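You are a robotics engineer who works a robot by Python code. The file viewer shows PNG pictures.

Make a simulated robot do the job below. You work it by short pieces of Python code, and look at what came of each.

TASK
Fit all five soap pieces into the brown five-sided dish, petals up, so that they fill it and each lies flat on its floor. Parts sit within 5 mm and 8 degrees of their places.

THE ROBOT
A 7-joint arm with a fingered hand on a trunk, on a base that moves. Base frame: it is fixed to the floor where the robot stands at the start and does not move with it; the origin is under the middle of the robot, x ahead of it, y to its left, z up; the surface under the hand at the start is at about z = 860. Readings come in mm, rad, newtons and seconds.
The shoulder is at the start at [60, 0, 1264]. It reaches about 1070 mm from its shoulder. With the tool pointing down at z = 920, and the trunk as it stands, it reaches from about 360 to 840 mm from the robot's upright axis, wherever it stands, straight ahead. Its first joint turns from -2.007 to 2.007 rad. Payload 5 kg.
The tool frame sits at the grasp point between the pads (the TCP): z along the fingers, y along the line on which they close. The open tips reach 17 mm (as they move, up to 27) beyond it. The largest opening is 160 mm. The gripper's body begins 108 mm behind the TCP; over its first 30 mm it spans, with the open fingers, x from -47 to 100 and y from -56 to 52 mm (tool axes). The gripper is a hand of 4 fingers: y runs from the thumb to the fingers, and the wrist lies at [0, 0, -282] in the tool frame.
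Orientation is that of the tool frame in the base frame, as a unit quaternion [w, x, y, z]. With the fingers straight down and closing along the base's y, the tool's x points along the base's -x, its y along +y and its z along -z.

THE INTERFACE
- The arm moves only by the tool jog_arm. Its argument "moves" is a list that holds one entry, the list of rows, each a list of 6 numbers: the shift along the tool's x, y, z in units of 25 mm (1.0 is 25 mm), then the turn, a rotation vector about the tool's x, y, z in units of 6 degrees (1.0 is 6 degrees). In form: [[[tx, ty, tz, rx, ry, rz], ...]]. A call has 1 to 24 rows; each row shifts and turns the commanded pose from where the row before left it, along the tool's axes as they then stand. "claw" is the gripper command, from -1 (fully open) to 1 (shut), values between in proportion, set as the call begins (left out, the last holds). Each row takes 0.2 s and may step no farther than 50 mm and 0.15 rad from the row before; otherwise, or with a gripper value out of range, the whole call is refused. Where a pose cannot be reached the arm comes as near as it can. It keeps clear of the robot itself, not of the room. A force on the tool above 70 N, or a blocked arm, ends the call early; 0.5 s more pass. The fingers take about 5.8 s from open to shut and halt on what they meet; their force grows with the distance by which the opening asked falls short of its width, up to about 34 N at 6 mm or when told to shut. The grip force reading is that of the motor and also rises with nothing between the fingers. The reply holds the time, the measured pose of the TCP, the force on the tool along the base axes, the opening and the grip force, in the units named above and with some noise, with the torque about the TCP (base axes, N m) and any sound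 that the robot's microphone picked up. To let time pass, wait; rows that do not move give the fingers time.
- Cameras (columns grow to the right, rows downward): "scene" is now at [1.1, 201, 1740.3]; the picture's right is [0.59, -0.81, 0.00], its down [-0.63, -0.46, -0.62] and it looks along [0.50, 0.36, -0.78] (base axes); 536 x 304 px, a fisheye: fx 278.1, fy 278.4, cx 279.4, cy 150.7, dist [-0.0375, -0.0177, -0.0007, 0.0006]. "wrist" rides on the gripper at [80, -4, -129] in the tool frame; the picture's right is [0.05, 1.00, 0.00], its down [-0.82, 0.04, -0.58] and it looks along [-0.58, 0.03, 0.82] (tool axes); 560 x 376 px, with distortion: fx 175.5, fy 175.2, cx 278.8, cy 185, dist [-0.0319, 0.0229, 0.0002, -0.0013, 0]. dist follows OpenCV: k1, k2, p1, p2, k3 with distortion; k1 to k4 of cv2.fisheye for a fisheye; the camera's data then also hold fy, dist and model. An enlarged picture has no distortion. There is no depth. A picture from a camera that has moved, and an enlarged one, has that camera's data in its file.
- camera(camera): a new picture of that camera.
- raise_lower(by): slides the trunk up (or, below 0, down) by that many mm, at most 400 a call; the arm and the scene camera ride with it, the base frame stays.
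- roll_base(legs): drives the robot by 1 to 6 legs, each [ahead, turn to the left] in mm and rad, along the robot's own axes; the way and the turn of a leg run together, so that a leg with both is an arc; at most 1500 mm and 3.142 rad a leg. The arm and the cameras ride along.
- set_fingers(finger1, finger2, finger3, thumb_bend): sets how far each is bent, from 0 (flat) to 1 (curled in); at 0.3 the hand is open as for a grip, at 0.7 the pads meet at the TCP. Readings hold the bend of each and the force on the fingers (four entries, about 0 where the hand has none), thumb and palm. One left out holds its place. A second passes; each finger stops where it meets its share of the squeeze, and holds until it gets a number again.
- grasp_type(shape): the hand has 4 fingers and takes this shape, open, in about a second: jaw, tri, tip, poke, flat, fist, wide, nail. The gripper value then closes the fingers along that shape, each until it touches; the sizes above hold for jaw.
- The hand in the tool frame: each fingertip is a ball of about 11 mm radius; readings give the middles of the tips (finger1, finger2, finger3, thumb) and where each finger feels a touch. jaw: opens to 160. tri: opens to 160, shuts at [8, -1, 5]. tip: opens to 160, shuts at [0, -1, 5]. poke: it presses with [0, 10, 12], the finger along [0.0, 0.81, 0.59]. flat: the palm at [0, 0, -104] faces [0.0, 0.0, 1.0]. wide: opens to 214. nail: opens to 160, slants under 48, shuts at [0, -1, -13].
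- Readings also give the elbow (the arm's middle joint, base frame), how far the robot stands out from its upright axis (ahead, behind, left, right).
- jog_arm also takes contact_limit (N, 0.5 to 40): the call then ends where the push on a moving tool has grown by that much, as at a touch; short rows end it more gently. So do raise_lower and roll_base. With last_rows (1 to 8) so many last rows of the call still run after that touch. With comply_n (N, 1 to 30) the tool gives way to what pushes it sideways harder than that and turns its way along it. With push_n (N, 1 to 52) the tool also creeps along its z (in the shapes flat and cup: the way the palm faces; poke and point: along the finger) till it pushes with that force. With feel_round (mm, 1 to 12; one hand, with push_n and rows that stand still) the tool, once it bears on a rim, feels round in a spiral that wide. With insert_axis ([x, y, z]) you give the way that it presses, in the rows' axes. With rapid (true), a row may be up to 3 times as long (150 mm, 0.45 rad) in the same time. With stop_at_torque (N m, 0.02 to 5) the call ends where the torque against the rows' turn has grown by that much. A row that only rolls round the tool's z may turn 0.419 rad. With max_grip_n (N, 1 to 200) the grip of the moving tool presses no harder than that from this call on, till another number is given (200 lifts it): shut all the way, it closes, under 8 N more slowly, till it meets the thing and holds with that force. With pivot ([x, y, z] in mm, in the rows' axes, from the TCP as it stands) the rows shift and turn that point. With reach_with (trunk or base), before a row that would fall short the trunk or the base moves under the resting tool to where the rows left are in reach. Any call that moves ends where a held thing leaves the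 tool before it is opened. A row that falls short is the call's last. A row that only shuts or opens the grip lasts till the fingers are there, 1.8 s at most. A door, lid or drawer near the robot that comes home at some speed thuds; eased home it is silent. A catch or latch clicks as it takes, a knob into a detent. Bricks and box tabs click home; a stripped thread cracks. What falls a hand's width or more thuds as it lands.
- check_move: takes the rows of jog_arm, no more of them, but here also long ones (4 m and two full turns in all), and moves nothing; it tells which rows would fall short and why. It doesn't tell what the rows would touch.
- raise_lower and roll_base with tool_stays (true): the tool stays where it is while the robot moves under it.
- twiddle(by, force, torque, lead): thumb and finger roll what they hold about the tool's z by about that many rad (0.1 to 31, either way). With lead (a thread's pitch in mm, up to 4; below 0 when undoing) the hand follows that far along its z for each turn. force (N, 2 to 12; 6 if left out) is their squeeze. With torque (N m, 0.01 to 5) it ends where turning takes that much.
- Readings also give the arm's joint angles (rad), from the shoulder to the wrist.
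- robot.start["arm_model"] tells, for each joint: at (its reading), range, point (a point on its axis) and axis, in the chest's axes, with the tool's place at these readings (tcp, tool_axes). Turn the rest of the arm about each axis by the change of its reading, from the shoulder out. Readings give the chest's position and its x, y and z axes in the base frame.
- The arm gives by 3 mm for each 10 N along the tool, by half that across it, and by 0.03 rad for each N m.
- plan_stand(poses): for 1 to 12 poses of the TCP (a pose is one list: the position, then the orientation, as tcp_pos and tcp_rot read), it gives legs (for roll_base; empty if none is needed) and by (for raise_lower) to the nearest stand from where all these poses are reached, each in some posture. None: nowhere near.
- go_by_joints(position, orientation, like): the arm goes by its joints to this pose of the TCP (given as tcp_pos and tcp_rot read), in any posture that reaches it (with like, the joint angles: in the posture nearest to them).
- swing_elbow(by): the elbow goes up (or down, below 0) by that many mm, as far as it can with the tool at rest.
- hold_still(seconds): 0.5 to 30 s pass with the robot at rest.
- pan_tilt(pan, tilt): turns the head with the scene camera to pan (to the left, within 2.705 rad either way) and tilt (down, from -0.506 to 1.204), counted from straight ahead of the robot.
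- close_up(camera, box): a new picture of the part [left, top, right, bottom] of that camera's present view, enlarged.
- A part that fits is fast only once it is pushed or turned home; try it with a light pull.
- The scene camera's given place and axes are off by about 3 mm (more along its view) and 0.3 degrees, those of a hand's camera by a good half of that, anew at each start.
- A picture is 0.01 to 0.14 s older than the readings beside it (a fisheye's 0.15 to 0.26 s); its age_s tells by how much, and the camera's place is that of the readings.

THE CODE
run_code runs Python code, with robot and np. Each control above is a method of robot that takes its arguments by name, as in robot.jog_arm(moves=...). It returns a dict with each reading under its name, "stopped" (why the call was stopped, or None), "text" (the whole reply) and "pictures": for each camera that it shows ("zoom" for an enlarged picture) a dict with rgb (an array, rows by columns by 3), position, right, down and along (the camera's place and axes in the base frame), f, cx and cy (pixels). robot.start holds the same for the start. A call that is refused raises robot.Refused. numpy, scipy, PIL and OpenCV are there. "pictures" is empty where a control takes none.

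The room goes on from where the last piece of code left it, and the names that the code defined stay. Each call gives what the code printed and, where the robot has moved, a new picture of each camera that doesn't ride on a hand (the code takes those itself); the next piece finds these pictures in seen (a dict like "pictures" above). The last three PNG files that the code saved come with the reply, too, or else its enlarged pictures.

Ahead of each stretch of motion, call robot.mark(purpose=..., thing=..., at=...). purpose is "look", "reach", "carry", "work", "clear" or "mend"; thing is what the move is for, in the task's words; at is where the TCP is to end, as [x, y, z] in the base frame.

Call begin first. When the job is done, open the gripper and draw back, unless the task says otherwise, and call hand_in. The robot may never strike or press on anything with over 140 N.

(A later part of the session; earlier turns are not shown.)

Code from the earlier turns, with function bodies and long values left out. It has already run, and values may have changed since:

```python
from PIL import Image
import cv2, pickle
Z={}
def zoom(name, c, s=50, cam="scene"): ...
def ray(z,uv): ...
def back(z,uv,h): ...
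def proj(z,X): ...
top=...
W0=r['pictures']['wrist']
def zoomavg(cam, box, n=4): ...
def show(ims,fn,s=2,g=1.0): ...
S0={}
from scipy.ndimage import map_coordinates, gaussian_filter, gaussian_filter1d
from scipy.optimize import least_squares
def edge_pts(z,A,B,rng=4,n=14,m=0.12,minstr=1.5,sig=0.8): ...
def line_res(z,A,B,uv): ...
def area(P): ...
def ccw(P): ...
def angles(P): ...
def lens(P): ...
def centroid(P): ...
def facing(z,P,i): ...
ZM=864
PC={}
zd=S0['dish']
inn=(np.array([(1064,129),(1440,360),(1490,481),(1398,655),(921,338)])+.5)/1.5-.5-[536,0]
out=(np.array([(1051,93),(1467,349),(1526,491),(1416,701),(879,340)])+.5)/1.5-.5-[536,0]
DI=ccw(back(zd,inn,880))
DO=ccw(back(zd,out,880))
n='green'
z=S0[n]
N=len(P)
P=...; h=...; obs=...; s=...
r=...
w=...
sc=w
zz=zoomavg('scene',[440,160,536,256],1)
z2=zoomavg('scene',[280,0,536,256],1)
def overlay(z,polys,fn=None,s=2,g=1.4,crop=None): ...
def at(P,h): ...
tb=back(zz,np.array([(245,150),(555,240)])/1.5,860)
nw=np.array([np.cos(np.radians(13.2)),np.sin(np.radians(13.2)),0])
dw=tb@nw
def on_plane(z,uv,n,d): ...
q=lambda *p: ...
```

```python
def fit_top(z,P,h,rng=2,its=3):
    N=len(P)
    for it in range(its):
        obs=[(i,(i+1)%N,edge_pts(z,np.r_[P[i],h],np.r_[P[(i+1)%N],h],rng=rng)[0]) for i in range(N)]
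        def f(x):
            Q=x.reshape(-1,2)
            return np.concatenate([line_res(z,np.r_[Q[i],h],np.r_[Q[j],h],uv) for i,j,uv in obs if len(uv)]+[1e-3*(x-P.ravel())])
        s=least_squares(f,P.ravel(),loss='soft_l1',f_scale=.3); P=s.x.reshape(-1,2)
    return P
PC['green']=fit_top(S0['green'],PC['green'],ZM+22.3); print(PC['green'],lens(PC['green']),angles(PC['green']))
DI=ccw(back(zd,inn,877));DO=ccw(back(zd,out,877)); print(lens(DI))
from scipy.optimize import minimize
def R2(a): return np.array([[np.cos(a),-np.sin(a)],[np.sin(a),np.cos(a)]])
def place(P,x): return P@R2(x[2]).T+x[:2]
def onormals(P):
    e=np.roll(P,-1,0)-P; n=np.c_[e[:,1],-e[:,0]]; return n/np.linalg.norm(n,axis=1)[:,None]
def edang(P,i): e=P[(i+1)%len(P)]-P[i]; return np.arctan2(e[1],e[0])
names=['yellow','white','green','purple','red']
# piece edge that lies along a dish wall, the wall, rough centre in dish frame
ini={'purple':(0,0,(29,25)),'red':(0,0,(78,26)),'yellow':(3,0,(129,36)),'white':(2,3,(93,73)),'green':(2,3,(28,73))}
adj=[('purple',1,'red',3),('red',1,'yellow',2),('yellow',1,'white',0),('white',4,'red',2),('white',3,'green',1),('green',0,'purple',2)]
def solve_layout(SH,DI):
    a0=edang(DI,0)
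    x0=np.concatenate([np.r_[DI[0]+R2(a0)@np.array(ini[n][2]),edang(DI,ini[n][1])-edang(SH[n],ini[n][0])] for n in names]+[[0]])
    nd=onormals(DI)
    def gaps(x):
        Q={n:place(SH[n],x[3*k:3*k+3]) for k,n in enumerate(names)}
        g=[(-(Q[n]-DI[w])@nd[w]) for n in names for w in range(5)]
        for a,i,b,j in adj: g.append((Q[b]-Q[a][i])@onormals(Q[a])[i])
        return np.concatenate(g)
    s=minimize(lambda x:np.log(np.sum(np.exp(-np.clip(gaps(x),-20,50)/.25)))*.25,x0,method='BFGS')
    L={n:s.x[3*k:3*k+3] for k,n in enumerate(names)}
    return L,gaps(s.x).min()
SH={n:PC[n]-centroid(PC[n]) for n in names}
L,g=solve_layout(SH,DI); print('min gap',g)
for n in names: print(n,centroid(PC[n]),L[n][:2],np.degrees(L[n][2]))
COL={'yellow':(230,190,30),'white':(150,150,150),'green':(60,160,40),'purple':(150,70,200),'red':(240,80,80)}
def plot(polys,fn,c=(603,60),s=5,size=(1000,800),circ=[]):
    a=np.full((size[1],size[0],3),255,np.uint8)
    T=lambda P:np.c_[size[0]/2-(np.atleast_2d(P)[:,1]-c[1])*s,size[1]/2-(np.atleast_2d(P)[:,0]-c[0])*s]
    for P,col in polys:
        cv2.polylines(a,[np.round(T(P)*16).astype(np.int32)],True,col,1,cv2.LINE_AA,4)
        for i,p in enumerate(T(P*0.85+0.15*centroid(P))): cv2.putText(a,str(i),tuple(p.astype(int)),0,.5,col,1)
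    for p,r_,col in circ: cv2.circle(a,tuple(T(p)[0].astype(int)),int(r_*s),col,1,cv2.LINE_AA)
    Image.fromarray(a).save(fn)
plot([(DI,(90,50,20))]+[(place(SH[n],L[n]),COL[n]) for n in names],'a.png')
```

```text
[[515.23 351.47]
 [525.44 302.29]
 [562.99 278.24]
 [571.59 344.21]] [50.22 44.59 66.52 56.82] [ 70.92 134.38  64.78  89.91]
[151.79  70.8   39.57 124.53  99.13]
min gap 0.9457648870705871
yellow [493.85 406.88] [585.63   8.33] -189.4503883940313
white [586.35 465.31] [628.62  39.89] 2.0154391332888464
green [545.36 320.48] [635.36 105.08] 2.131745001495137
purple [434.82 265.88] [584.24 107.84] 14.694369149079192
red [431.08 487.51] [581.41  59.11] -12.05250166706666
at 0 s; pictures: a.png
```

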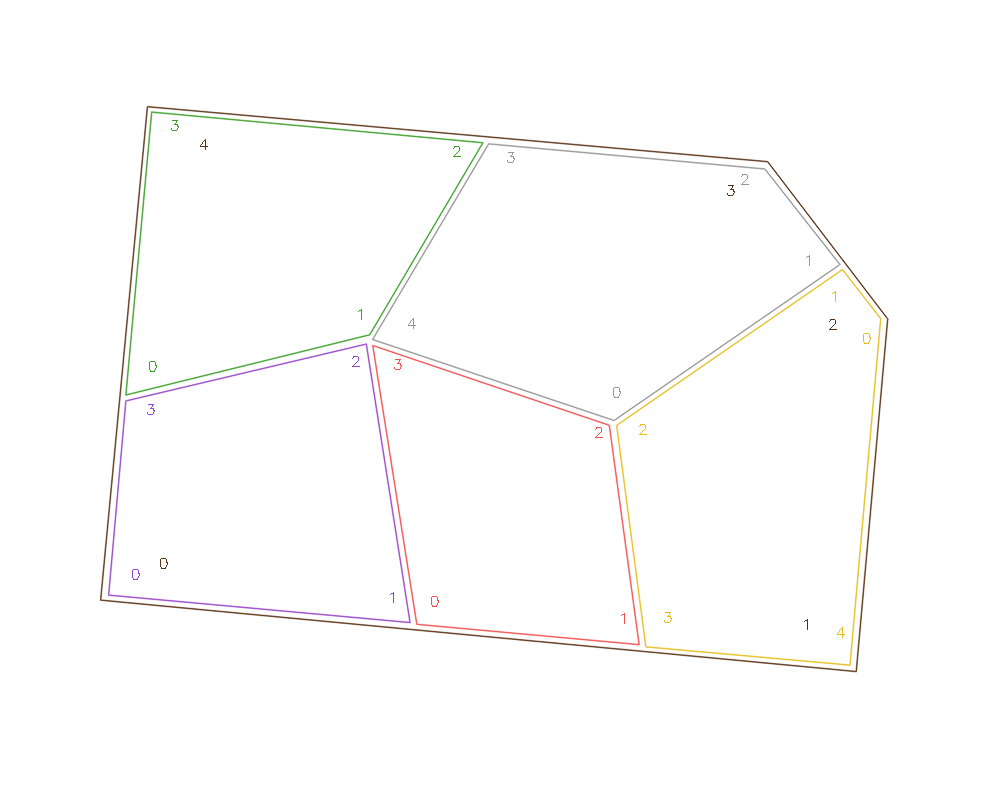

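```python
from scipy.spatial.transform import Rotation as Rot, Slerp
def Rq(q): return Rot.from_quat([q[1],q[2],q[3],q[0]]).as_matrix()
def qR(R): q=Rot.from_matrix(R).as_quat(); return [float(q[3]),float(q[0]),float(q[1]),float(q[2])]
def Rpsi(psi,tx=0):
    a=np.radians(psi); y=np.array([np.cos(a),np.sin(a),0]); z=np.array([0,0,-1.])
    return np.c_[np.cross(y,z),y,z]@Rot.from_rotvec([np.radians(tx),0,0]).as_matrix()
def grasp(P,et,ef,shift=0,r=11):
    """thumb on edge et, finger on edge ef; line along bisector through the centroid (+shift along tool x)"""
    n=onormals(P); d=n[ef]-n[et]; d/=np.linalg.norm(d); c=centroid(P)+shift*np.array([-d[1],d[0]])
    cs=[];info=[]
    for e in (et,ef):
        t=((P[e]-c)@n[e])/(d@n[e]); p=c+t*d; cs.append(p+r*n[e]); info.append((round(np.linalg.norm(p-P[e]),1),round(np.linalg.norm(p-P[(e+1)%len(P)]),1)))
    return dict(mid=(cs[0]+cs[1])/2,psi=np.degrees(np.arctan2(d[1],d[0])),w=np.linalg.norm(cs[1]-cs[0])-2*r,ends=info,half=np.degrees(np.arccos(d@n[ef])),d=d)
GE={'yellow':(2,4),'white':(4,2),'green':(0,2),'purple':(1,3),'red':(1,3)}
for n in names: print(n,grasp(PC[n],*GE[n]))
def rows_between(poses):
    rows=[]
    for (p0,R0),(p1,R1) in zip(poses[:-1],poses[1:]):
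        rows.append([float(v) for v in np.r_[R0.T@(p1-p0)/25,np.degrees(Rot.from_matrix(R0.T@R1).as_rotvec())/6]])
    return rows
p0=np.array(robot.start['tcp_pos'],float)
seq=[(p0,90),((494,407,950),100),((494,407,895),100),((494,407,950),100),((540,200,960),5),((585,8,940),-89),((585,8,895),-89),((585,8,950),-89),((586,465,950),-14),((586,465,895),-14),((586,465,950),-14),((628,40,940),-12),((628,40,895),-12),((545,320,895),2),((635,105,895),4),((435,266,895),77),((584,108,895),92),((431,488,895),110),((581,59,895),98),((628,40,895),168)]
print(robot.check_move(moves=[rows_between([(np.array(p,float),Rpsi(a)) for p,a in seq[:13]])])['text'])
print(robot.check_move(moves=[rows_between([(np.array(p,float),Rpsi(a)) for p,a in seq[:1]+seq[13:]])])['text'])
WZ0=[zoomavg('wrist',[470,55,560,145],2),zoomavg('wrist',[460,100,560,200],2)]
show([w['rgb'] for w in WZ0],'a.png',1.5,1.3); print([(w['f'],w['cx'],w['cy']) for w in WZ0])
```

```text
yellow {'mid': array([495.53, 404.5 ]), 'psi': np.float64(100.68175825352932), 'w': np.float64(48.0265368439329), 'ends': [(np.float64(13.1), np.float64(31.6)), (np.float64(36.2), np.float64(33.4))], 'half': np.float64(6.296197085090711), 'd': array([-0.19,  0.98])}
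white {'mid': array([584.85, 467.  ]), 'psi': np.float64(-13.885571879087733), 'w': np.float64(51.01099538965315), 'ends': [(np.float64(42.2), np.float64(8.7)), (np.float64(28.0), np.float64(27.5))], 'half': np.float64(6.675798777904084), 'd': array([ 0.97, -0.24])}
green {'mid': array([545.3 , 318.65]), 'psi': np.float64(2.1541195501028376), 'w': np.float64(46.48488051689728), 'ends': [(np.float64(32.5), np.float64(17.7)), (np.float64(43.5), np.float64(23.0))], 'half': np.float64(9.58164504824679), 'd': array([1.  , 0.04])}
purple {'mid': array([436.49, 267.17]), 'psi': np.float64(77.22642631559641), 'w': np.float64(54.28750154794473), 'ends': [(np.float64(26.8), np.float64(29.5)), (np.float64(19.7), np.float64(19.3))], 'half': np.float64(7.00261725270206), 'd': array([0.22, 0.98])}
red {'mid': array([431.3 , 486.58]), 'psi': np.float64(110.40846438938298), 'w': np.float64(43.952966052045284), 'ends': [(np.float64(30.8), np.float64(13.4)), (np.float64(36.1), np.float64(20.4))], 'half': np.float64(0.6158572046845425), 'd': array([-0.35,  0.94])}
every row is in reach
fingertips at the last pose, as now bent (base frame): [[722.0, 51.0, 889.0], [716.0, 21.0, 889.0], [710.0, -8.0, 889.0], [538.0, 59.0, 892.0]]
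every row is in reach
fingertips at the last pose, as now bent (base frame): [[534.0, 30.0, 889.0], [540.0, 59.0, 889.0], [546.0, 88.0, 889.0], [718.0, 21.0, 892.0]]
[(725.0, -666.5, 533.2), (653.7, -560.7, 319.0)]
at 0 s; pictures: scene, a.png
```

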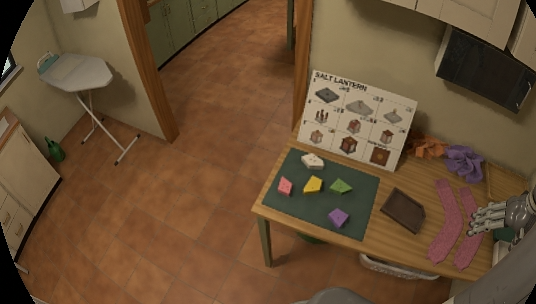

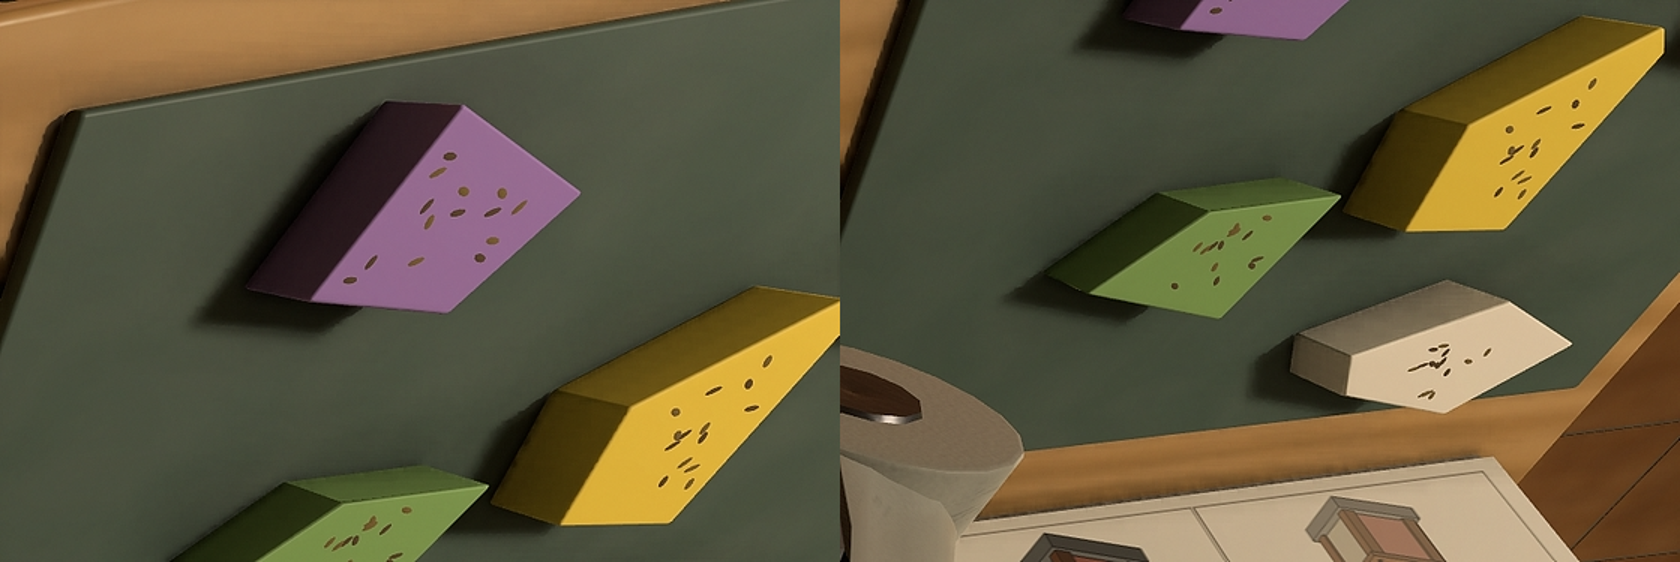

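```python
LOG=[]
def rep(r,full=False):
    LOG.append(r)
    R=Rq(r['tcp_rot'])
    print('t',r['time'],'stop',r['stopped'],'pos',r['tcp_pos'],'psi %.2f'%np.degrees(np.arctan2(R[1,1],R[0,1])),'zax',np.round(np.degrees(R[:2,2]),2),'F',r['contact_force'],'w',r['gripper_width'],'gf',r['grip_force'])
    print('  tips',np.array(r['fingertips']).tolist(),'ff',r['finger forces'],'q',r['joint angles'])
    if full: print(r['text'])
    return r
robot.mark(purpose='reach',thing='green soap piece',at=[545,319,895])
r=rep(robot.grasp_type(shape='tip'),True)
w=robot.camera(camera='wrist')['pictures']['wrist']; print(w['position'],w['along'].tolist())
zz=zoomavg('scene',[440,160,536,256],1)
show([w['rgb']],'a.png',2,1.3);show([zz['rgb']],'b.png',1.5,1.3)
```

```text
t 0.9 stop None pos [485.1, -204.7, 1152.3] psi 90.00 zax [0. 0.] F [0.2, 0.4, 0.0] w 160.2 gf 0.0
  tips [[30.0, 124.2, -14.1], [-0.8, 89.6, 7.0], [-30.2, 124.4, -14.1], [-0.2, -93.0, 4.1]] ff [0.0, 0.1, 0.0, 0.0, 0.0, 0.0] q [0.143, 0.248, -0.346, 1.955, -0.202, 1.121, -2.414]
time: 0.9
tcp_pos: [485.1, -204.7, 1152.3]
tcp_rot: [0.0, 0.0, 1.0, 0.0]
contact_force: [0.2, 0.4, 0.0]
moment: [0.0, -0.01, 0.04]
gripper_width: 160.2
grip_force: 0.0
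shape: tip
bend: [0.01, 0.3, 0.01, 0.25]
finger forces: [0.0, 0.1, 0.0, 0.0, 0.0, 0.0]
fingertips: [[30.0, 124.2, -14.1], [-0.8, 89.6, 7.0], [-30.2, 124.4, -14.1], [-0.2, -93.0, 4.1]]
joint angles: [0.143, 0.248, -0.346, 1.955, -0.202, 1.121, -2.414]
elbow: [187.1, -28.5, 1631.6]
trunk travel left (down, up): [-873.0, 117.0]
robot x, y, heading: [2.3, 2.3, -0.004]
stands out: [552.0, 302.0, 345.0, 345.0]
chest position: [-0.6, 0.3, 1263.5]
chest axes: [[1.0, 0.0, -0.0001], [0.0, 1.0, 0.0], [0.0001, 0.0, 1.0]]
head pan, tilt: [0.628, 0.902]
[ 403.7 -208.1 1282.1] [0.5775, 0.0282, -0.8159]
at 1 s; pictures: scene, a.png, b.png
```

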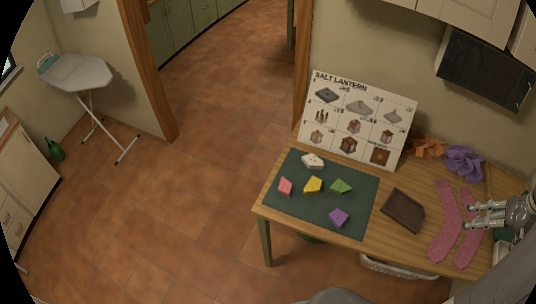

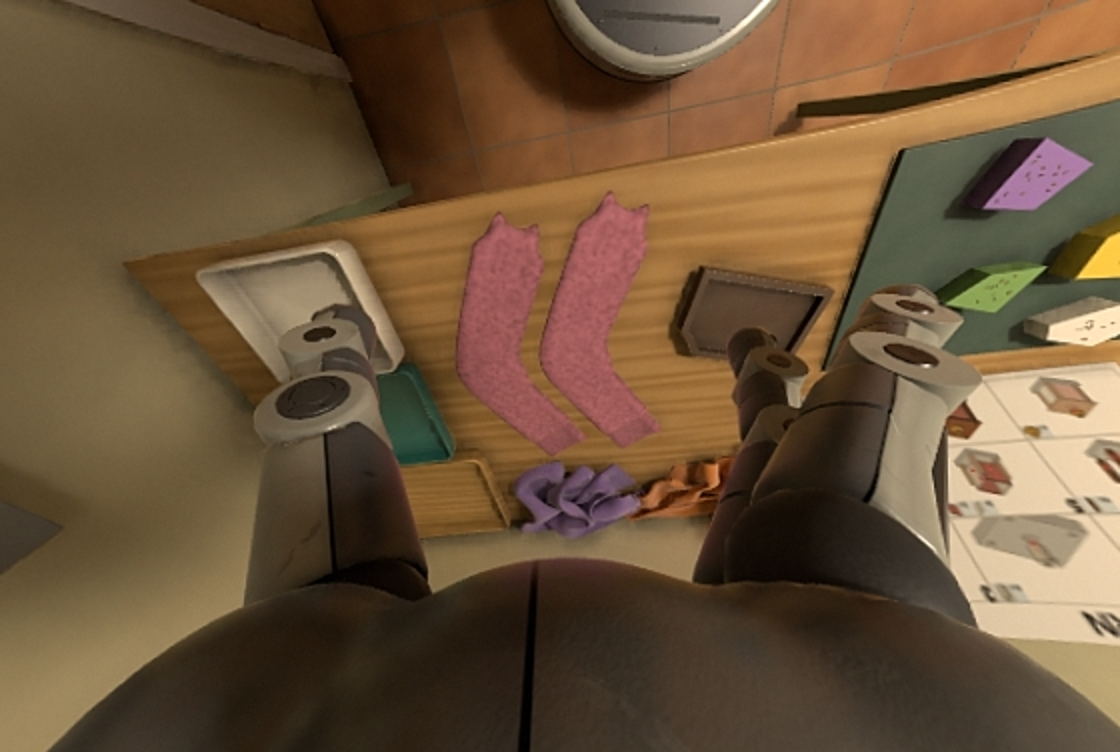

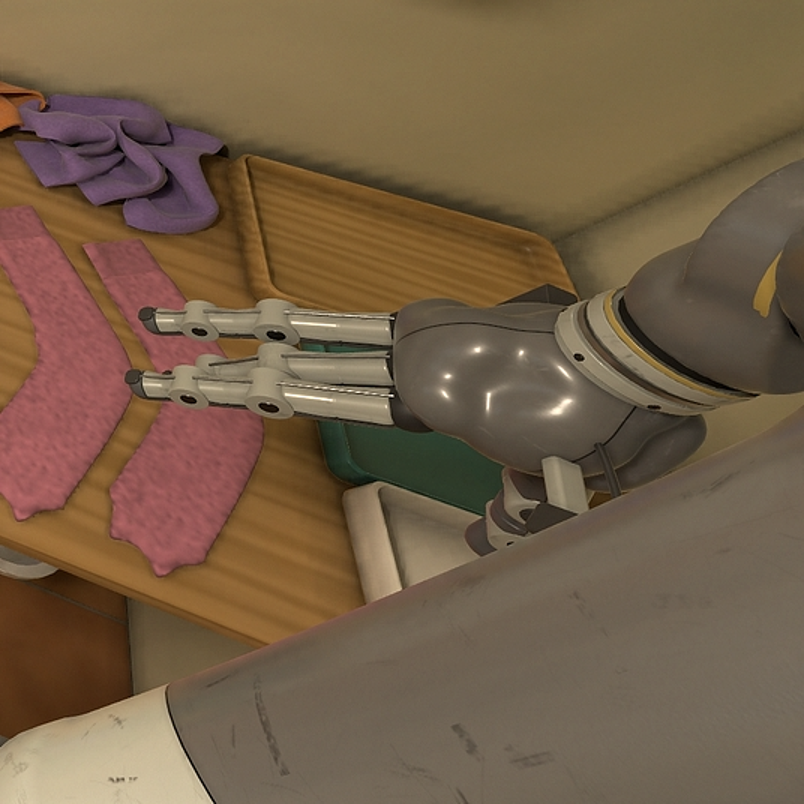

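```python
WZ0.append(zoomavg('wrist',[330,115,425,195],2))
CMD=dict(p=np.array([485.,-204.7,1153.]),psi=90.,tx=0.)
def claw_for(w): return float(1-2*w/160)
def ease(n):
    t=np.linspace(0,1,n+1)
    if n<4: return t
    v=np.minimum(1,np.minimum(np.arange(n)+.7,n-np.arange(n)-.3)/min(3.,n/2)); return np.r_[0,np.cumsum(v)]/v.sum()
def path(way,step=38,rstep=8.0,blend=25):
    """way: list of (x,y,z,psi,tx); rounded corners; returns sampled states"""
    Wp=[np.r_[CMD['p'],CMD['psi'],CMD['tx']]]+[np.array(w,float) for w in way]
    pts=[Wp[0]]
    for i in range(1,len(Wp)-1):
        a,b,c=Wp[i-1],Wp[i],Wp[i+1]
        la,lc=np.linalg.norm((a-b)[:3])+1e-9,np.linalg.norm((c-b)[:3])+1e-9
        A=b+(a-b)*min(.5,blend/la);C=b+(c-b)*min(.5,2*blend/lc)
        pts+= [(1-t)**2*A+2*t*(1-t)*b+t*t*C for t in np.linspace(0,1,12)]
    pts=np.array(pts+[Wp[-1]]); d=np.diff(pts,axis=0)
    s=np.r_[0,np.cumsum(np.maximum(np.linalg.norm(d[:,:3],axis=1)/step,np.linalg.norm(d[:,3:],axis=1)/rstep)+1e-9)]
    n=max(1,int(np.ceil(s[-1])))
    while np.diff(ease(n)).max()*s[-1]>1.001: n+=1
    return np.array([[np.interp(u*s[-1],s,pts[:,k]) for k in range(5)] for u in ease(n)])
def move(way,step=38,rstep=8.0,blend=25,still=0,**kw):
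    S=path(way,step,rstep,blend)
    rows=rows_between([(s[:3],Rpsi(s[3],s[4])) for s in S])+[[0.]*6]*still
    print(len(rows),'rows')
    nc=int(np.ceil(len(rows)/24)); k=0
    for ch in np.array_split(np.arange(len(rows)),nc):
        r=robot.jog_arm(moves=[[rows[i] for i in ch]],**kw)
        if r['stopped']: 
            R=Rq(r['tcp_rot']); CMD['p']=np.array(r['tcp_pos'],float); print('STOPPED',r['text']); return rep(r)
        e=S[min(ch[-1]+1,len(S)-1)]; CMD.update(p=e[:3].copy(),psi=e[3],tx=e[4])
    print('cmd',CMD['p'],round(CMD['psi'],2)); return rep(r)
robot.mark(purpose='reach',thing='green soap piece',at=[545,319,940])
r=move([(520,200,1010,25,0),(545.3,318.7,940,2.2,0)],step=42,blend=60,claw=claw_for(66))
def wshot(n=2):
    w=robot.camera(camera='wrist')['pictures']['wrist']; return w
def wzoom(w,X,pad=8,n=2,cam='wrist'):
    uv=proj(w,X); lo=uv.min(0)-pad;hi=uv.max(0)+pad
    H,Wd=w['rgb'].shape[:2]
    return zoomavg(cam,[max(lo[0],0),max(lo[1],0),min(hi[0],Wd),min(hi[1],H)],n)
def mount(r,w):
    R=Rq(r['tcp_rot']); print('mount',R.T@(w['position']-r['tcp_pos']),np.round(R.T@w['along'],4).tolist(),np.round(R.T@w['right'],4).tolist())
mount(robot.start,W0)
W1=wshot(); mount(r,W1)
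V1={n:wzoom(W1,np.vstack([at(PC[n],886),at(PC[n],864)])) for n in ['green','purple','yellow']}
V1['dish']=wzoom(W1,at(DO,877))
overlay(W1,[(at(PC[n],886.3),(255,0,0)) for n in names]+[(at(DI,877),(255,0,0))],'a.png',2,1.3)
show([overlay(V1[n],[(at(PC[n],886.3),(255,0,0))],None,1,1.2) for n in ['green','purple','yellow']],'b.png',1)
```

```text
17 rows
cmd [545.3 318.7 940. ] 2.2
t 4.8 stop None pos [543.9, 317.5, 940.5] psi 2.35 zax [ 0.24 -0.08] F [1.0, -0.7, 0.3] w 65.5 gf 0.0
  tips [[30.1, 125.4, -14.7], [0.8, 42.5, 5.9], [-30.5, 124.1, -15.4], [-0.4, -45.4, 3.8]] ff [0.0, 0.1, 0.1, 0.0, 0.0, 0.1] q [-0.846, 0.833, -0.356, 1.674, 0.188, 0.824, 0.03]
mount [  81.4   -3.3 -129.8] [-0.5774, 0.028, 0.816] [0.0503, 0.9988, 0.0013]
mount [  80.14   -3.47 -127.74] [-0.5759, 0.0281, 0.8171] [0.053, 0.9986, 0.003]
at 5 s; pictures: scene, a.png, b.png
```

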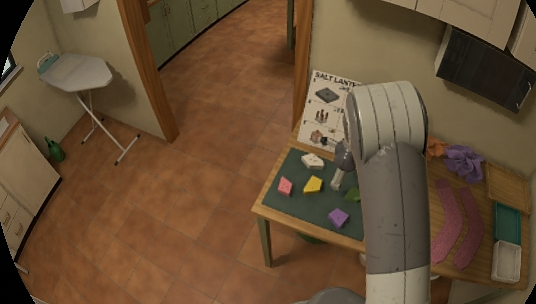

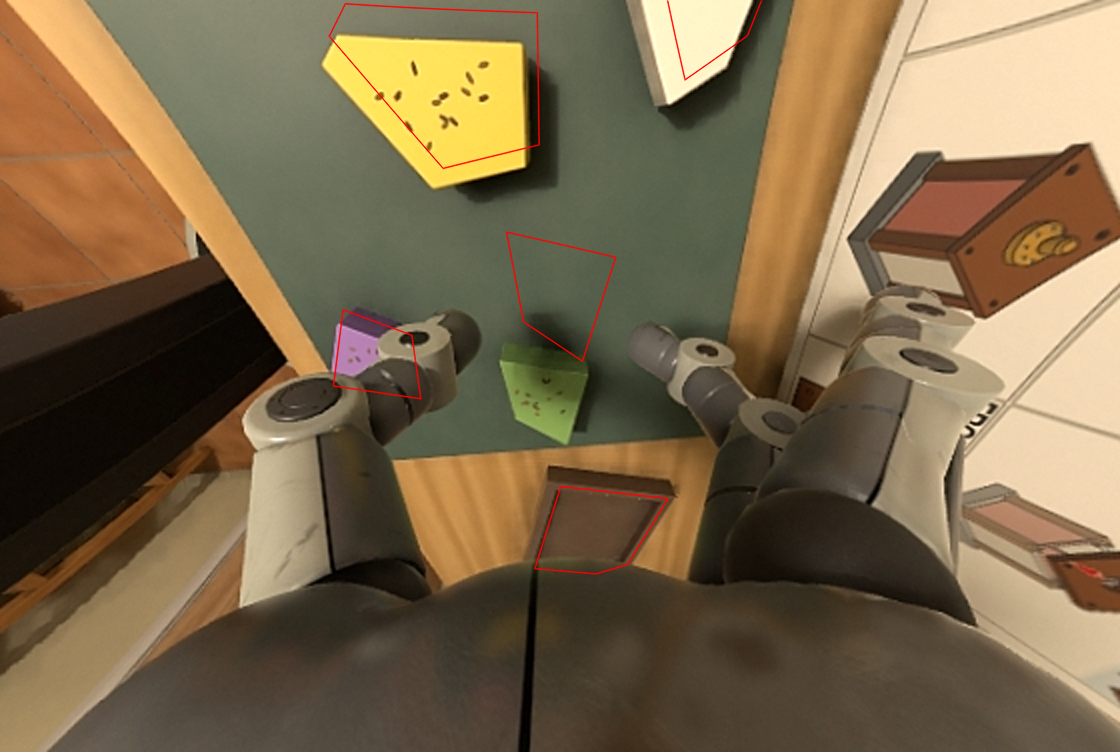

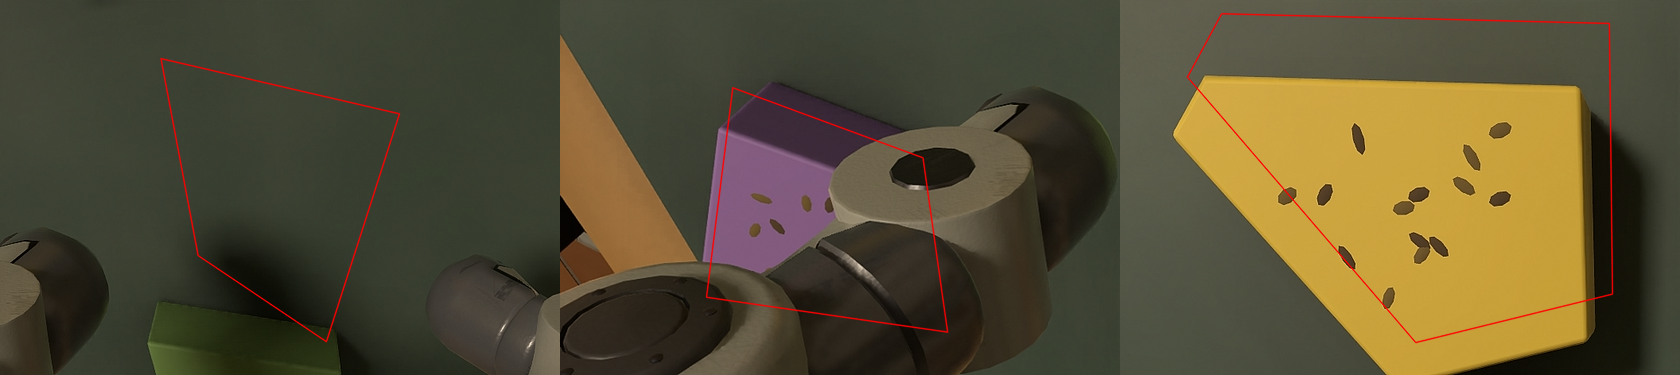

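```python
print(LOG[-1]['text'])
W1=wshot(); mount(LOG[-1],W1)
g=back(W1,np.array([(501,360),(513,414),(569,444),(588,374)])/2,886); print(g,lens(g[:,:2]))
V1['green']=wzoom(W1,g,14)
V1['yellow']=zoomavg('wrist',[150,5,280,105],2)
V1['white']=zoomavg('wrist',[300,0,390,65],2)
S1=zoomavg('scene',[270,140,370,240],1)
overlay(S1,[(at(PC[n],886.3),(255,0,0)) for n in names],'a.png',2,1.4)
show([V1['green']['rgb'],V1['dish']['rgb']],'b.png',1.6,1.6)
show([V1['yellow']['rgb'],V1['white']['rgb']],'c.png',1.6,1.1)
```

```text
time: 4.8
tcp_pos: [543.9, 317.5, 940.5]
tcp_rot: [0.002, 0.692, 0.721, 0.001]
contact_force: [1.0, -0.7, 0.3]
moment: [-0.03, -0.02, 0.01]
gripper_width: 65.5
grip_force: 0.0
shape: tip
bend: [0.02, 0.54, 0.02, 0.53]
finger forces: [0.0, 0.1, 0.1, 0.0, 0.0, 0.1]
fingertips: [[30.1, 125.4, -14.7], [0.8, 42.5, 5.9], [-30.5, 124.1, -15.4], [-0.4, -45.4, 3.8]]
joint angles: [-0.846, 0.833, -0.356, 1.674, 0.188, 0.824, 0.03]
elbow: [276.0, 224.6, 1494.2]
joints allow a turn about the tool's z of: [3.84, -3.84]
trunk travel left (down, up): [-873.0, 117.0]
robot x, y, heading: [2.3, 2.3, -0.004]
stands out: [686.0, 302.0, 425.0, 345.0]
chest position: [-0.7, 0.5, 1263.4]
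chest axes: [[1.0, 0.0, 0.0], [0.0, 1.0, -0.0002], [0.0, 0.0002, 1.0]]
head pan, tilt: [0.628, 0.902]
mount [  80.14   -3.47 -127.74] [-0.5759, 0.0281, 0.8171] [0.053, 0.9986, 0.003]
[[513.08 273.56 886.  ]
 [521.47 228.8  886.  ]
 [563.82 202.32 886.  ]
 [568.63 267.91 886.  ]] [45.55 49.95 65.77 55.83]
at 5 s; pictures: a.png, b.png, c.png
```

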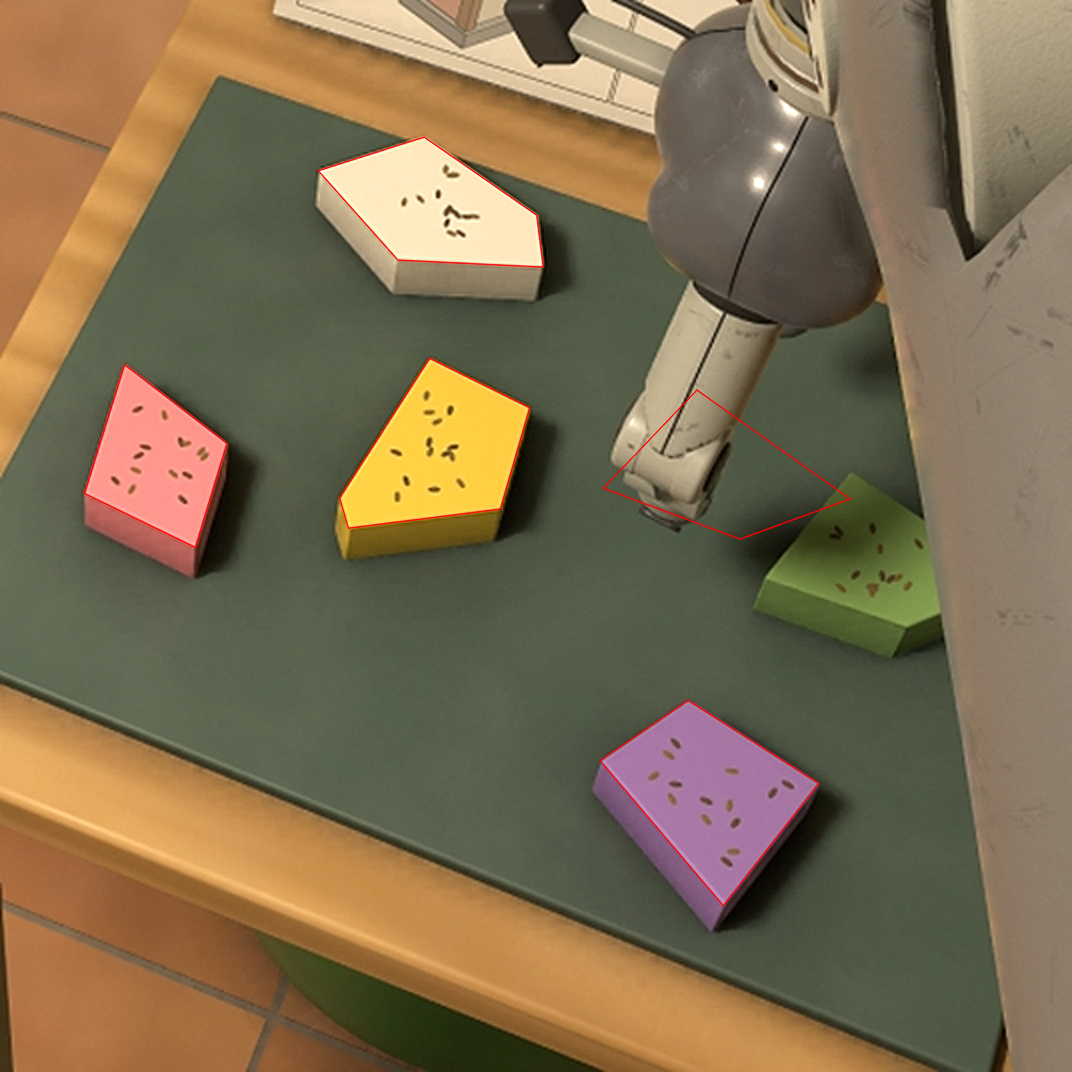

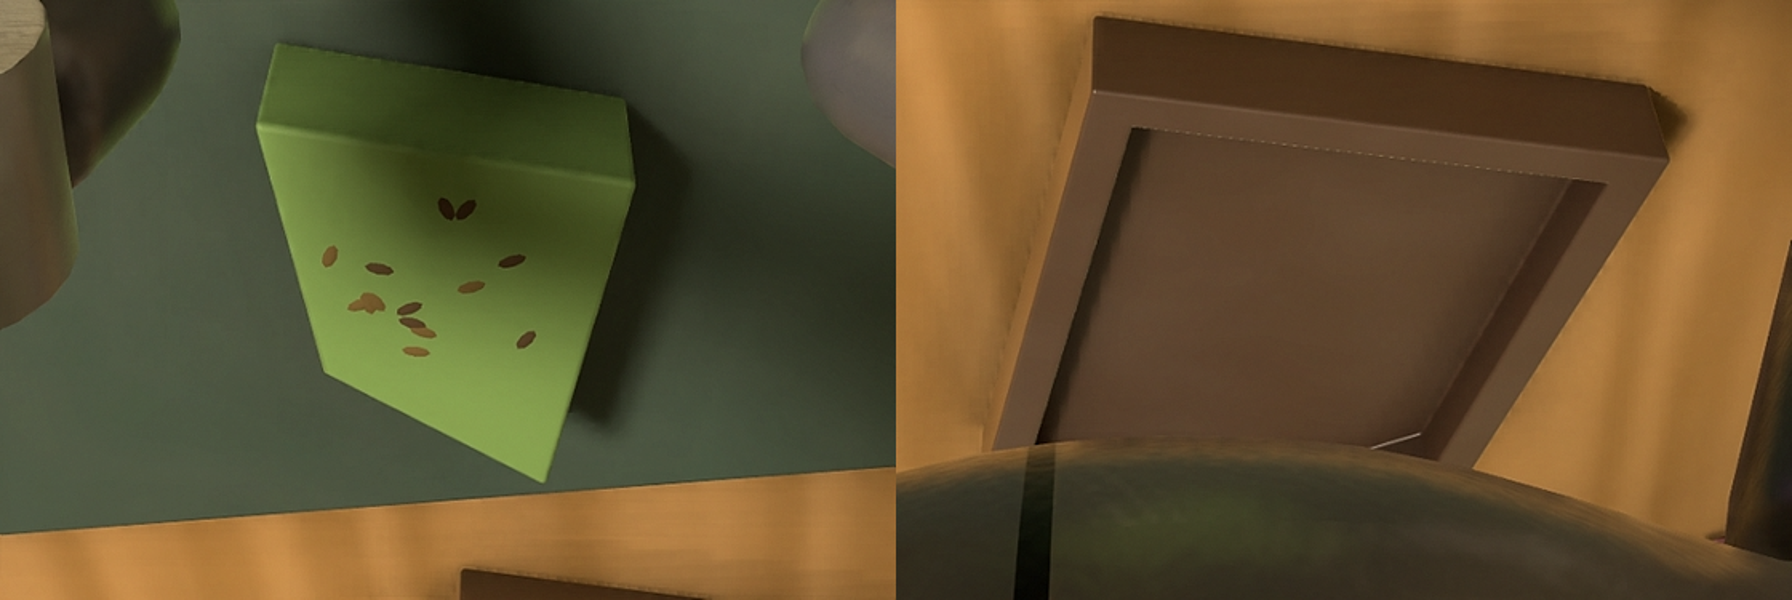

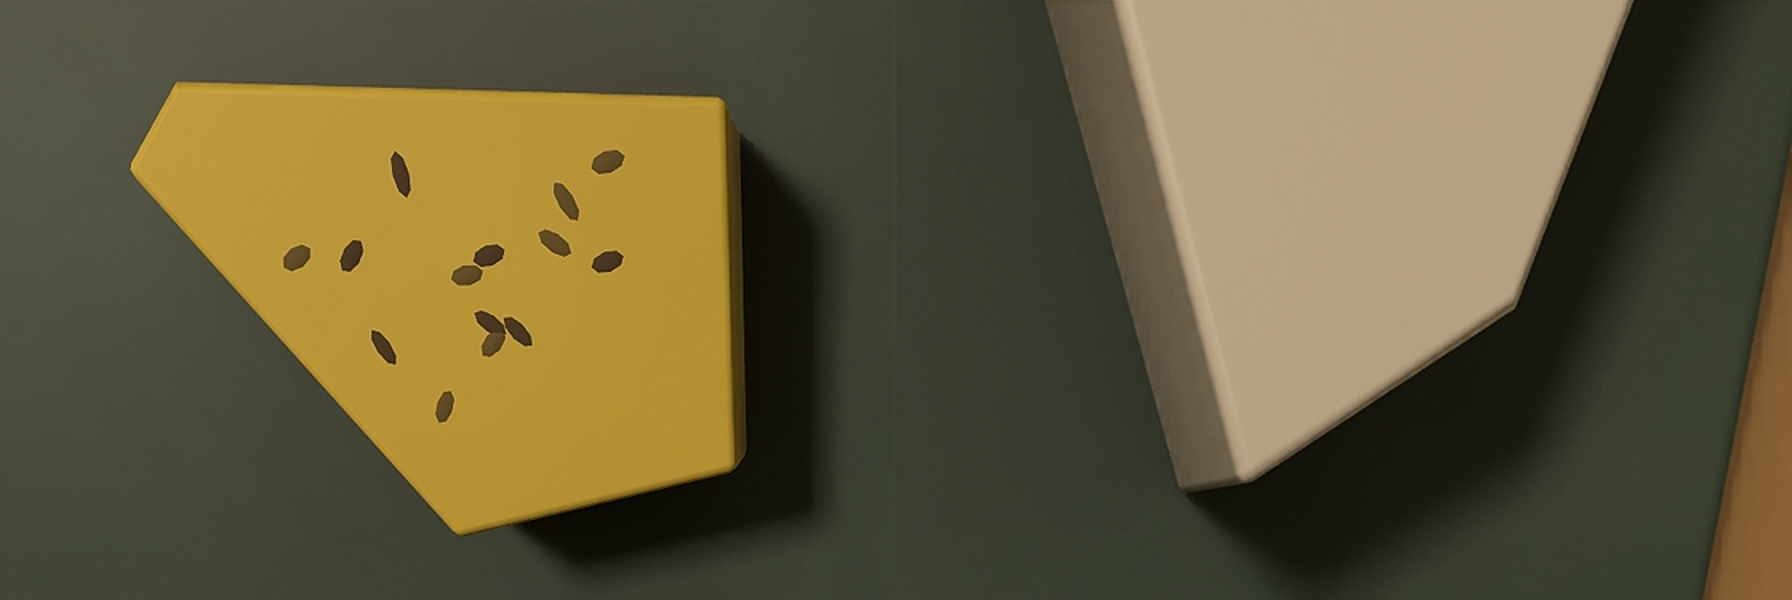

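```python
def corr(z,c,s=None):
    """apply mount correction c (camera axes: mm, deg) and station noise s"""
    R=np.c_[z['right'],z['down'],z['along']]; U,_,Vt=np.linalg.svd(R); R=U@Vt
    c=np.array(c,float)+(0 if s is None else s)
    o=dict(z); o['position']=np.array(z['position'])+R@c[:3]
    R=R@Rot.from_rotvec(np.radians(c[3:])).as_matrix(); o['right'],o['down'],o['along']=R.T
    return o
PAR={'scene':np.zeros(6),'wrist':np.zeros(6),'ztop':np.array([884.]),'zrim':np.array([875.]),'h':np.array([22.]),'depth':np.array([12.])}
PRI={'scene':(np.zeros(6),np.array([3,3,5,.3,.3,.3])),'wrist':(np.zeros(6),np.array([1.8,1.8,3,.18,.18,.18])),'h':(np.array([22.]),np.array([1.])),'depth':(np.array([12.]),np.array([1.]))}
for n in names: PAR['sh_'+n]=SH[n].ravel().copy(); PAR['p_'+n+'0']=np.r_[centroid(PC[n]),0.]
PAR['p_green1']=np.array([547,254,np.radians(3.)])
c0=centroid(DI)
PAR['sh_din']=(DI-c0).ravel();PAR['sh_dout']=(DO-c0).ravel();PAR['p_dish0']=np.r_[c0,0.]
for k in list(PAR):
    if k.startswith('sh_'): PRI[k]=(PAR[k].copy(),np.full(len(PAR[k]),3.))
def station(k): 
    if 'st_%s'%k not in PAR: PAR['st_%s'%k]=np.zeros(6); PRI['st_%s'%k]=(np.zeros(6),np.array([.2,.2,.2,.04,.04,.04]))
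def cam(v,P=None):
    P=P or PAR
    return corr(v['z'],P[v['cam']],P.get('st_%s'%v['st']))
def poly(sh,ps,P=None): P=P or PAR; return place(P['sh_'+sh].reshape(-1,2),P['p_'+ps])
def ztop(sh,ps,P=None):
    P=P or PAR
    if sh in('din','dout'): return P['zrim'][0]
    return P['zrim'][0]-P['depth'][0]+P['h'][0] if 'D' in ps else P['ztop'][0]
def solve(fun,keys,loss='soft_l1'):
    sz=[len(PAR[k]) for k in keys]; ix=np.r_[0,np.cumsum(sz)]
    def un(x): P=dict(PAR); P.update({k:x[ix[i]:ix[i+1]] for i,k in enumerate(keys)}); return P
    def f(x):
        P=un(x); e=fun(P); e=np.sign(e)*np.sqrt(np.log1p(e*e/4)*4)
        return np.concatenate([e]+[(P[k]-PRI[k][0])/PRI[k][1] for k in keys if k in PRI])
    s=least_squares(f,np.concatenate([PAR[k] for k in keys]),x_scale='jac',max_nfev=30)
    PAR.update(un(s.x)); sd=np.sqrt(np.diag(np.linalg.pinv(s.jac.T@s.jac)))
    return {k:sd[ix[i]:ix[i+1]] for i,k in enumerate(keys)}
def V(z,c,st): station(st); return dict(z=z,cam=c,st=st)
pts=[]
for n in names:
    v=V(S0[n],'scene','s0'); pts+=[(v,n,n+'0',i,u) for i,u in enumerate(proj(S0[n],at(PC[n],ZM+22.3)))]
v=V(S0['dish'],'scene','s0'); pts+=[(v,'din','dish0',i,u) for i,u in enumerate(proj(zd,at(DI,877)))]+[(v,'dout','dish0',i,u) for i,u in enumerate(proj(zd,at(DO,877)))]
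px=lambda p,s,o=0:(np.array(p)+.5)/s-.5-[o,0]
v=V(V1['yellow'],'wrist','w1'); pts+=[(v,'yellow','yellow0',i,px(u,1.6)) for i,u in enumerate([(177,82),(130,168),(458,536),(733,469),(724,97)])]
v=V(V1['green'],'wrist','w1'); pts+=[(v,'green','green1',i,px(u,1.6)) for i,u in enumerate([(256,124),(324,372),(546,485),(636,184)])]
v=V(V1['white'],'wrist','w1'); pts+=[(v,'white','white0',1,px((1243,486),1.6,560)),(v,'white','white0',2,px((1517,306),1.6,560))]
v=V(V1['dish'],'wrist','w1'); pts+=[(v,s_,'dish0',i,px(u,1.6,560)) for s_,i,u in [('din',0,(1131,127)),('din',4,(1608,183)),('dout',0,(1094,91)),('dout',4,(1669,159))]]
v=V(WZ0[0],'wrist','w0'); pts+=[(v,'purple','purple0',i,px(u,1.5)) for i,u in enumerate([(581,192),(461,104),(313,302),(449,313)])]
v=V(WZ0[1],'wrist','w0'); pts+=[(v,'green','green0',i,px(u,1.5,560)) for i,u in enumerate([(1341,195),(1210,211),(1089,295),(1221,319)])]
v=V(S1,'scene','s1'); pts+=[(v,'green','green1',i,px(u,2)) for i,u in [(0,(765,577)),(1,(905,627)),(3,(853,473))]]
fun=lambda P:np.concatenate([(proj(cam(v,P),np.r_[poly(s_,p,P)[i],ztop(s_,p,P)])[0]-u)/SG for v,s_,p,i,u in pts])
for SG in (10,1): sd=solve(fun,[k for k in PAR if k not in('h','depth')])
print(np.std(fun(PAR)))
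for k in PAR:
    if k in sd and not k.startswith('sh'): print(k,PAR[k],sd[k])
```

```text
0.4125012675252955
scene [ 2.62  1.68 -2.39 -0.16  0.18  0.2 ] [2.47 2.48 3.54 0.15 0.14 0.14]
wrist [-0.13 -0.69 -1.8   0.08  0.02  0.06] [1.2  1.54 2.03 0.12 0.1  0.12]
ztop [890.34] [2.36]
zrim [876.12] [2.54]
p_yellow0 [489.53 399.76  -0.  ] [1.8  1.86 0.03]
p_white0 [581.6  457.45  -0.  ] [1.79 1.91 0.03]
p_green0 [540.38 313.54  -0.  ] [1.81 1.85 0.04]
p_purple0 [430.26 259.67   0.  ] [1.88 1.87 0.04]
p_red0 [427.4  480.19  -0.  ] [2.07 2.15 0.04]
p_green1 [542.99 247.66   0.03] [1.77 1.83 0.04]
p_dish0 [601.56  54.94  -0.  ] [1.28 1.53 0.01]
st_s0 [-0.1  -0.04  0.04  0.04 -0.08  0.01] [0.2  0.2  0.2  0.03 0.03 0.04]
st_w1 [-0.   -0.01 -0.01 -0.    0.   -0.  ] [0.2  0.2  0.2  0.04 0.04 0.04]
st_w0 [-0.    0.    0.    0.01 -0.    0.  ] [0.2  0.2  0.2  0.04 0.04 0.04]
st_s1 [ 0.11  0.05 -0.04 -0.04  0.08 -0.  ] [0.2  0.2  0.2  0.03 0.03 0.04]
at 5 s; pictures: none, as the robot has not moved
```

```python
CH=0.9
HUE={'yellow':(38,56,.6),'green':(70,110,.35),'purple':(275,335,.2),'red':(-20,15,.3),'white':(20,50,.08)}
def hue_ok(img,uv,n):
    c=np.stack([map_coordinates(np.asarray(img[...,k],np.float32),[uv[:,1],uv[:,0]],order=1) for k in range(3)],1)
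    h=cv2.cvtColor((c[None]/255).astype(np.float32),cv2.COLOR_RGB2HSV)[0]
    lo,hi,s=HUE[n]; ok=(((h[:,0]-lo)%360)<hi-lo)&(h[:,1]>s)
    if n=='white': ok&=(h[:,1]<.42)&(h[:,2]>.25)
    return ok
def pose3(sh,ps,P):
    """returns R,t of the top-face frame"""
    x=P['p_'+ps]
    if len(x)==3: return Rot.from_rotvec([0,0,x[2]]).as_matrix(),np.r_[x[:2],ztop(sh,ps,P)]
    return (Rot.from_rotvec(np.radians([x[4],x[5],0]))*Rot.from_rotvec([0,0,x[2]])).as_matrix(),np.r_[x[:2],x[3]]
def seg(sh,ps,i,ins,lev,P,Rt=None):
    S=P['sh_'+sh].reshape(-1,2); a,b=S[i],S[(i+1)%len(S)]; e=b-a; n=np.array([e[1],-e[0]])/np.hypot(*e)
    dz={'t':0,'tc':-CH,'tm':-CH/2,'bc':CH-P['h'][0],'b':-P['h'][0],'fl':-P['depth'][0]}[lev]
    R,t=Rt or pose3(sh,ps,P)
    return R@np.r_[a-ins*n,dz]+t,R@np.r_[b-ins*n,dz]+t,R@np.r_[n,0]
def collect(v,sh,ps,rmm=1.5,n=14,skip=()):
    z=cam(v); out=[]; N=len(PAR['sh_'+sh])//2
    for i in range(N):
        if i in skip: continue
        A,B,nn=seg(sh,ps,i,0,'t',PAR); w=z['position']-(A+B)/2; e=(B-A)/np.linalg.norm(B-A)
        wp=w-e*(w@e); wp/=np.linalg.norm(wp); up=np.cross(nn,e); fc=wp@nn
        lat=np.cross(e,wp); M=(A+B)/2; q=proj(z,[M,M+e,M+lat]); d1=q[1]-q[0]; d2=q[2]-q[0]; ppm=abs(d1[0]*d2[1]-d1[1]*d2[0])/np.linalg.norm(d1)
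        if -w@z['along']<10: continue
        if sh=='dout': c=[(0,'t',.12 if fc<0 else .25)]
        elif sh=='din': c=[(0,'t',.2)]+([(0,'fl',.4)] if fc<-.3 else [])
        elif fc<0.02: c=[(0,'tc',.1)] if wp@(nn+up)>0 else [(CH,'t',.12)]
        else: c=([(CH/2,'tm',.4)] if fc>.15 else [])+([(0,'bc',.25)] if wp@(nn-up)<0 else [(CH,'b',.3)])*int(fc>.1)
        for ins,lev,sg in c:
            A,B,_=seg(sh,ps,i,ins,lev,PAR)
            uv,st=edge_pts(z,A,B,rng=max(2,rmm*ppm),n=n,minstr=1.2,sig=max(.8,.3*ppm) if lev=='tm' else .9)
            if len(uv) and sh in HUE:
                R,t=pose3(sh,ps,PAR); cc=proj(z,t-R[:,2]*8)[0]; d=cc-uv; d/=np.linalg.norm(d,axis=1)[:,None]
                uv=uv[hue_ok(z['rgb'],uv+4*d,sh)]
            if len(uv)>=3:
                nrm=ray(dict(z,right=np.array([1.,0,0]),down=np.array([0,1.,0]),along=np.array([0,0,1.])),uv)
                out.append(dict(v=v,sh=sh,ps=ps,i=i,ins=ins,lev=lev,uv=uv,nrm=nrm,ppm=ppm,sg=np.hypot(.2,sg*ppm)))
    return out
def eres(obs,P,raw=False):
    cams={};out=[];ps={}
    for o in obs:
        k=id(o['v'])
        if k not in cams: z=cam(o['v'],P); cams[k]=(z['position'],np.array([z['right'],z['down'],z['along']]),z['f'])
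        C,Rc,f=cams[k]
        kk=(o['sh'],o['ps'])
        if kk not in ps: ps[kk]=pose3(*kk,P)
        A,B,_=seg(o['sh'],o['ps'],o['i'],o['ins'],o['lev'],P,ps[kk])
        a=Rc@(A-C);b=Rc@(B-C); l=np.array([a[1]*b[2]-a[2]*b[1],a[2]*b[0]-a[0]*b[2],a[0]*b[1]-a[1]*b[0]])
        e=o['nrm']@l/np.hypot(l[0],l[1])*f
        out.append(e/o['ppm'] if raw else e/o['sg'])
    return out if raw else np.concatenate(out)
def solve(fun,keys,wt=.4):
    sz=[len(PAR[k]) for k in keys]; ix=np.r_[0,np.cumsum(sz)]
    def un(x): P=dict(PAR); P.update({k:x[ix[i]:ix[i+1]] for i,k in enumerate(keys)}); return P
    def f(x):
        P=un(x); e=fun(P); e=np.sign(e)*np.sqrt(np.log1p(e*e/3)*3)*wt
        return np.concatenate([e]+[(P[k]-PRI[k][0])/PRI[k][1] for k in keys if k in PRI])
    s=least_squares(f,np.concatenate([PAR[k] for k in keys]),x_scale='jac',max_nfev=12,ftol=1e-4)
    PAR.update(un(s.x)); sd=np.sqrt(np.diag(np.linalg.pinv(s.jac.T@s.jac)))
    return {k:sd[ix[i]:ix[i+1]] for i,k in enumerate(keys)}
VIEWS=[]
def addview(z,c,st,objs):
    v=V(z,c,st); new=[(v,s_,p) for o in objs for s_,p in ([('din',o),('dout',o)] if o.startswith('dish') else [([n for n in names if o.startswith(n)][0],o)])]
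    VIEWS.extend(new); return new
for n in names: addview(S0[n],'scene','s0',[n+'0'])
addview(S0['dish'],'scene','s0',['dish0'])
addview(S1,'scene','s1',['white0','red0','yellow0','purple0','green1'])
addview(WZ0[0],'wrist','w0',['purple0']);addview(WZ0[1],'wrist','w0',['green0','yellow0','white0']);addview(WZ0[2],'wrist','w0',['dish0'])
for n,o in [('green','green1'),('yellow','yellow0'),('white','white0'),('purple','purple0'),('dish','dish0')]: addview(V1[n],'wrist','w1',[o])
import time
def ba(views=None,keys=None,rs=(1.5,1.0),pr=True):
    views=views or VIEWS; keys=keys or list(PAR); t=time.time()
    for rm in rs:
        obs=[o for v,s_,p in views for o in collect(v,s_,p,rm)]
        sd=solve(lambda P:eres(obs,P)/max(1,rm/1.2),keys)
    if pr:
        print('edges',len(obs),'med res',np.median(np.abs(eres(obs,PAR))).round(2),'t',round(time.time()-t))
        for k in keys:
            if k.startswith('sh'): print(k,lens(PAR[k].reshape(-1,2)),angles(PAR[k].reshape(-1,2)))
            elif k.startswith('p_'): m=np.ones(len(PAR[k]));m[2]=57.3; print(k,PAR[k]*m,'+-',sd[k]*m)
            else: print(k,PAR[k],'+-',sd[k])
    return obs
obs=ba()
```

```text
edges 119 med res 0.36 t 11
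scene [ 1.2  -0.03 -2.78 -0.31  0.19  0.13] +- [1.7  1.82 2.67 0.07 0.1  0.1 ]
wrist [-0.02 -0.99 -0.98 -0.01 -0.02 -0.08] +- [0.99 1.38 1.79 0.05 0.08 0.1 ]
ztop [889.24] +- [2.1]
zrim [875.5] +- [2.13]
h [23.59] +- [0.15]
depth [10.26] +- [0.23]
sh_yellow [12.59 55.   44.78 40.97 69.67] [136.98  93.19 117.11 102.68  90.04]
p_yellow0 [489.1  399.17  -0.12] +- [1.69 1.7  1.94]
sh_white [54.25 24.63 55.32 45.39 51.67] [126.46  87.14 132.92 115.69  77.79]
p_white0 [581.44 456.92  -0.1 ] +- [1.69 1.71 1.93]
sh_green [50.4  45.16 67.03 56.91] [ 71.32 133.95  64.67  90.06]
p_green0 [540.31 312.77  -0.26] +- [1.72 1.71 2.23]
sh_purple [61.08 56.51 50.02 38.79] [ 89.89  76.04  85.25 108.83]
p_purple0 [430.36 258.73  -0.12] +- [1.76 1.76 2.39]
sh_red [43.34 45.22 47.68 56.73] [104.02  76.29 117.18  62.51]
p_red0 [426.95 480.64   0.04] +- [1.92 1.96 2.54]
p_green1 [542.89 246.43   1.84] +- [1.68 1.68 2.23]
sh_din [151.97  71.03  38.9  125.37  99.43] [ 90.    89.92 137.15 132.89  90.03]
sh_dout [171.3   84.75  46.66 139.22 119.04] [ 89.87  89.99 137.02 133.05  90.06]
p_dish0 [601.64  54.18  -0.16] +- [1.1  1.07 0.62]
st_s0 [-0.02 -0.02  0.04  0.01 -0.02 -0.01] +- [0.2  0.2  0.2  0.03 0.03 0.03]
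st_w1 [ 0.    0.01 -0.03  0.   -0.   -0.  ] +- [0.2  0.2  0.2  0.04 0.04 0.03]
st_w0 [-0.   -0.02  0.03 -0.    0.   -0.  ] +- [0.2  0.2  0.2  0.04 0.04 0.03]
st_s1 [ 0.03  0.02 -0.04 -0.01  0.02  0.02] +- [0.2  0.2  0.2  0.03 0.03 0.03]
at 5 s; pictures: none, as the robot has not moved
```

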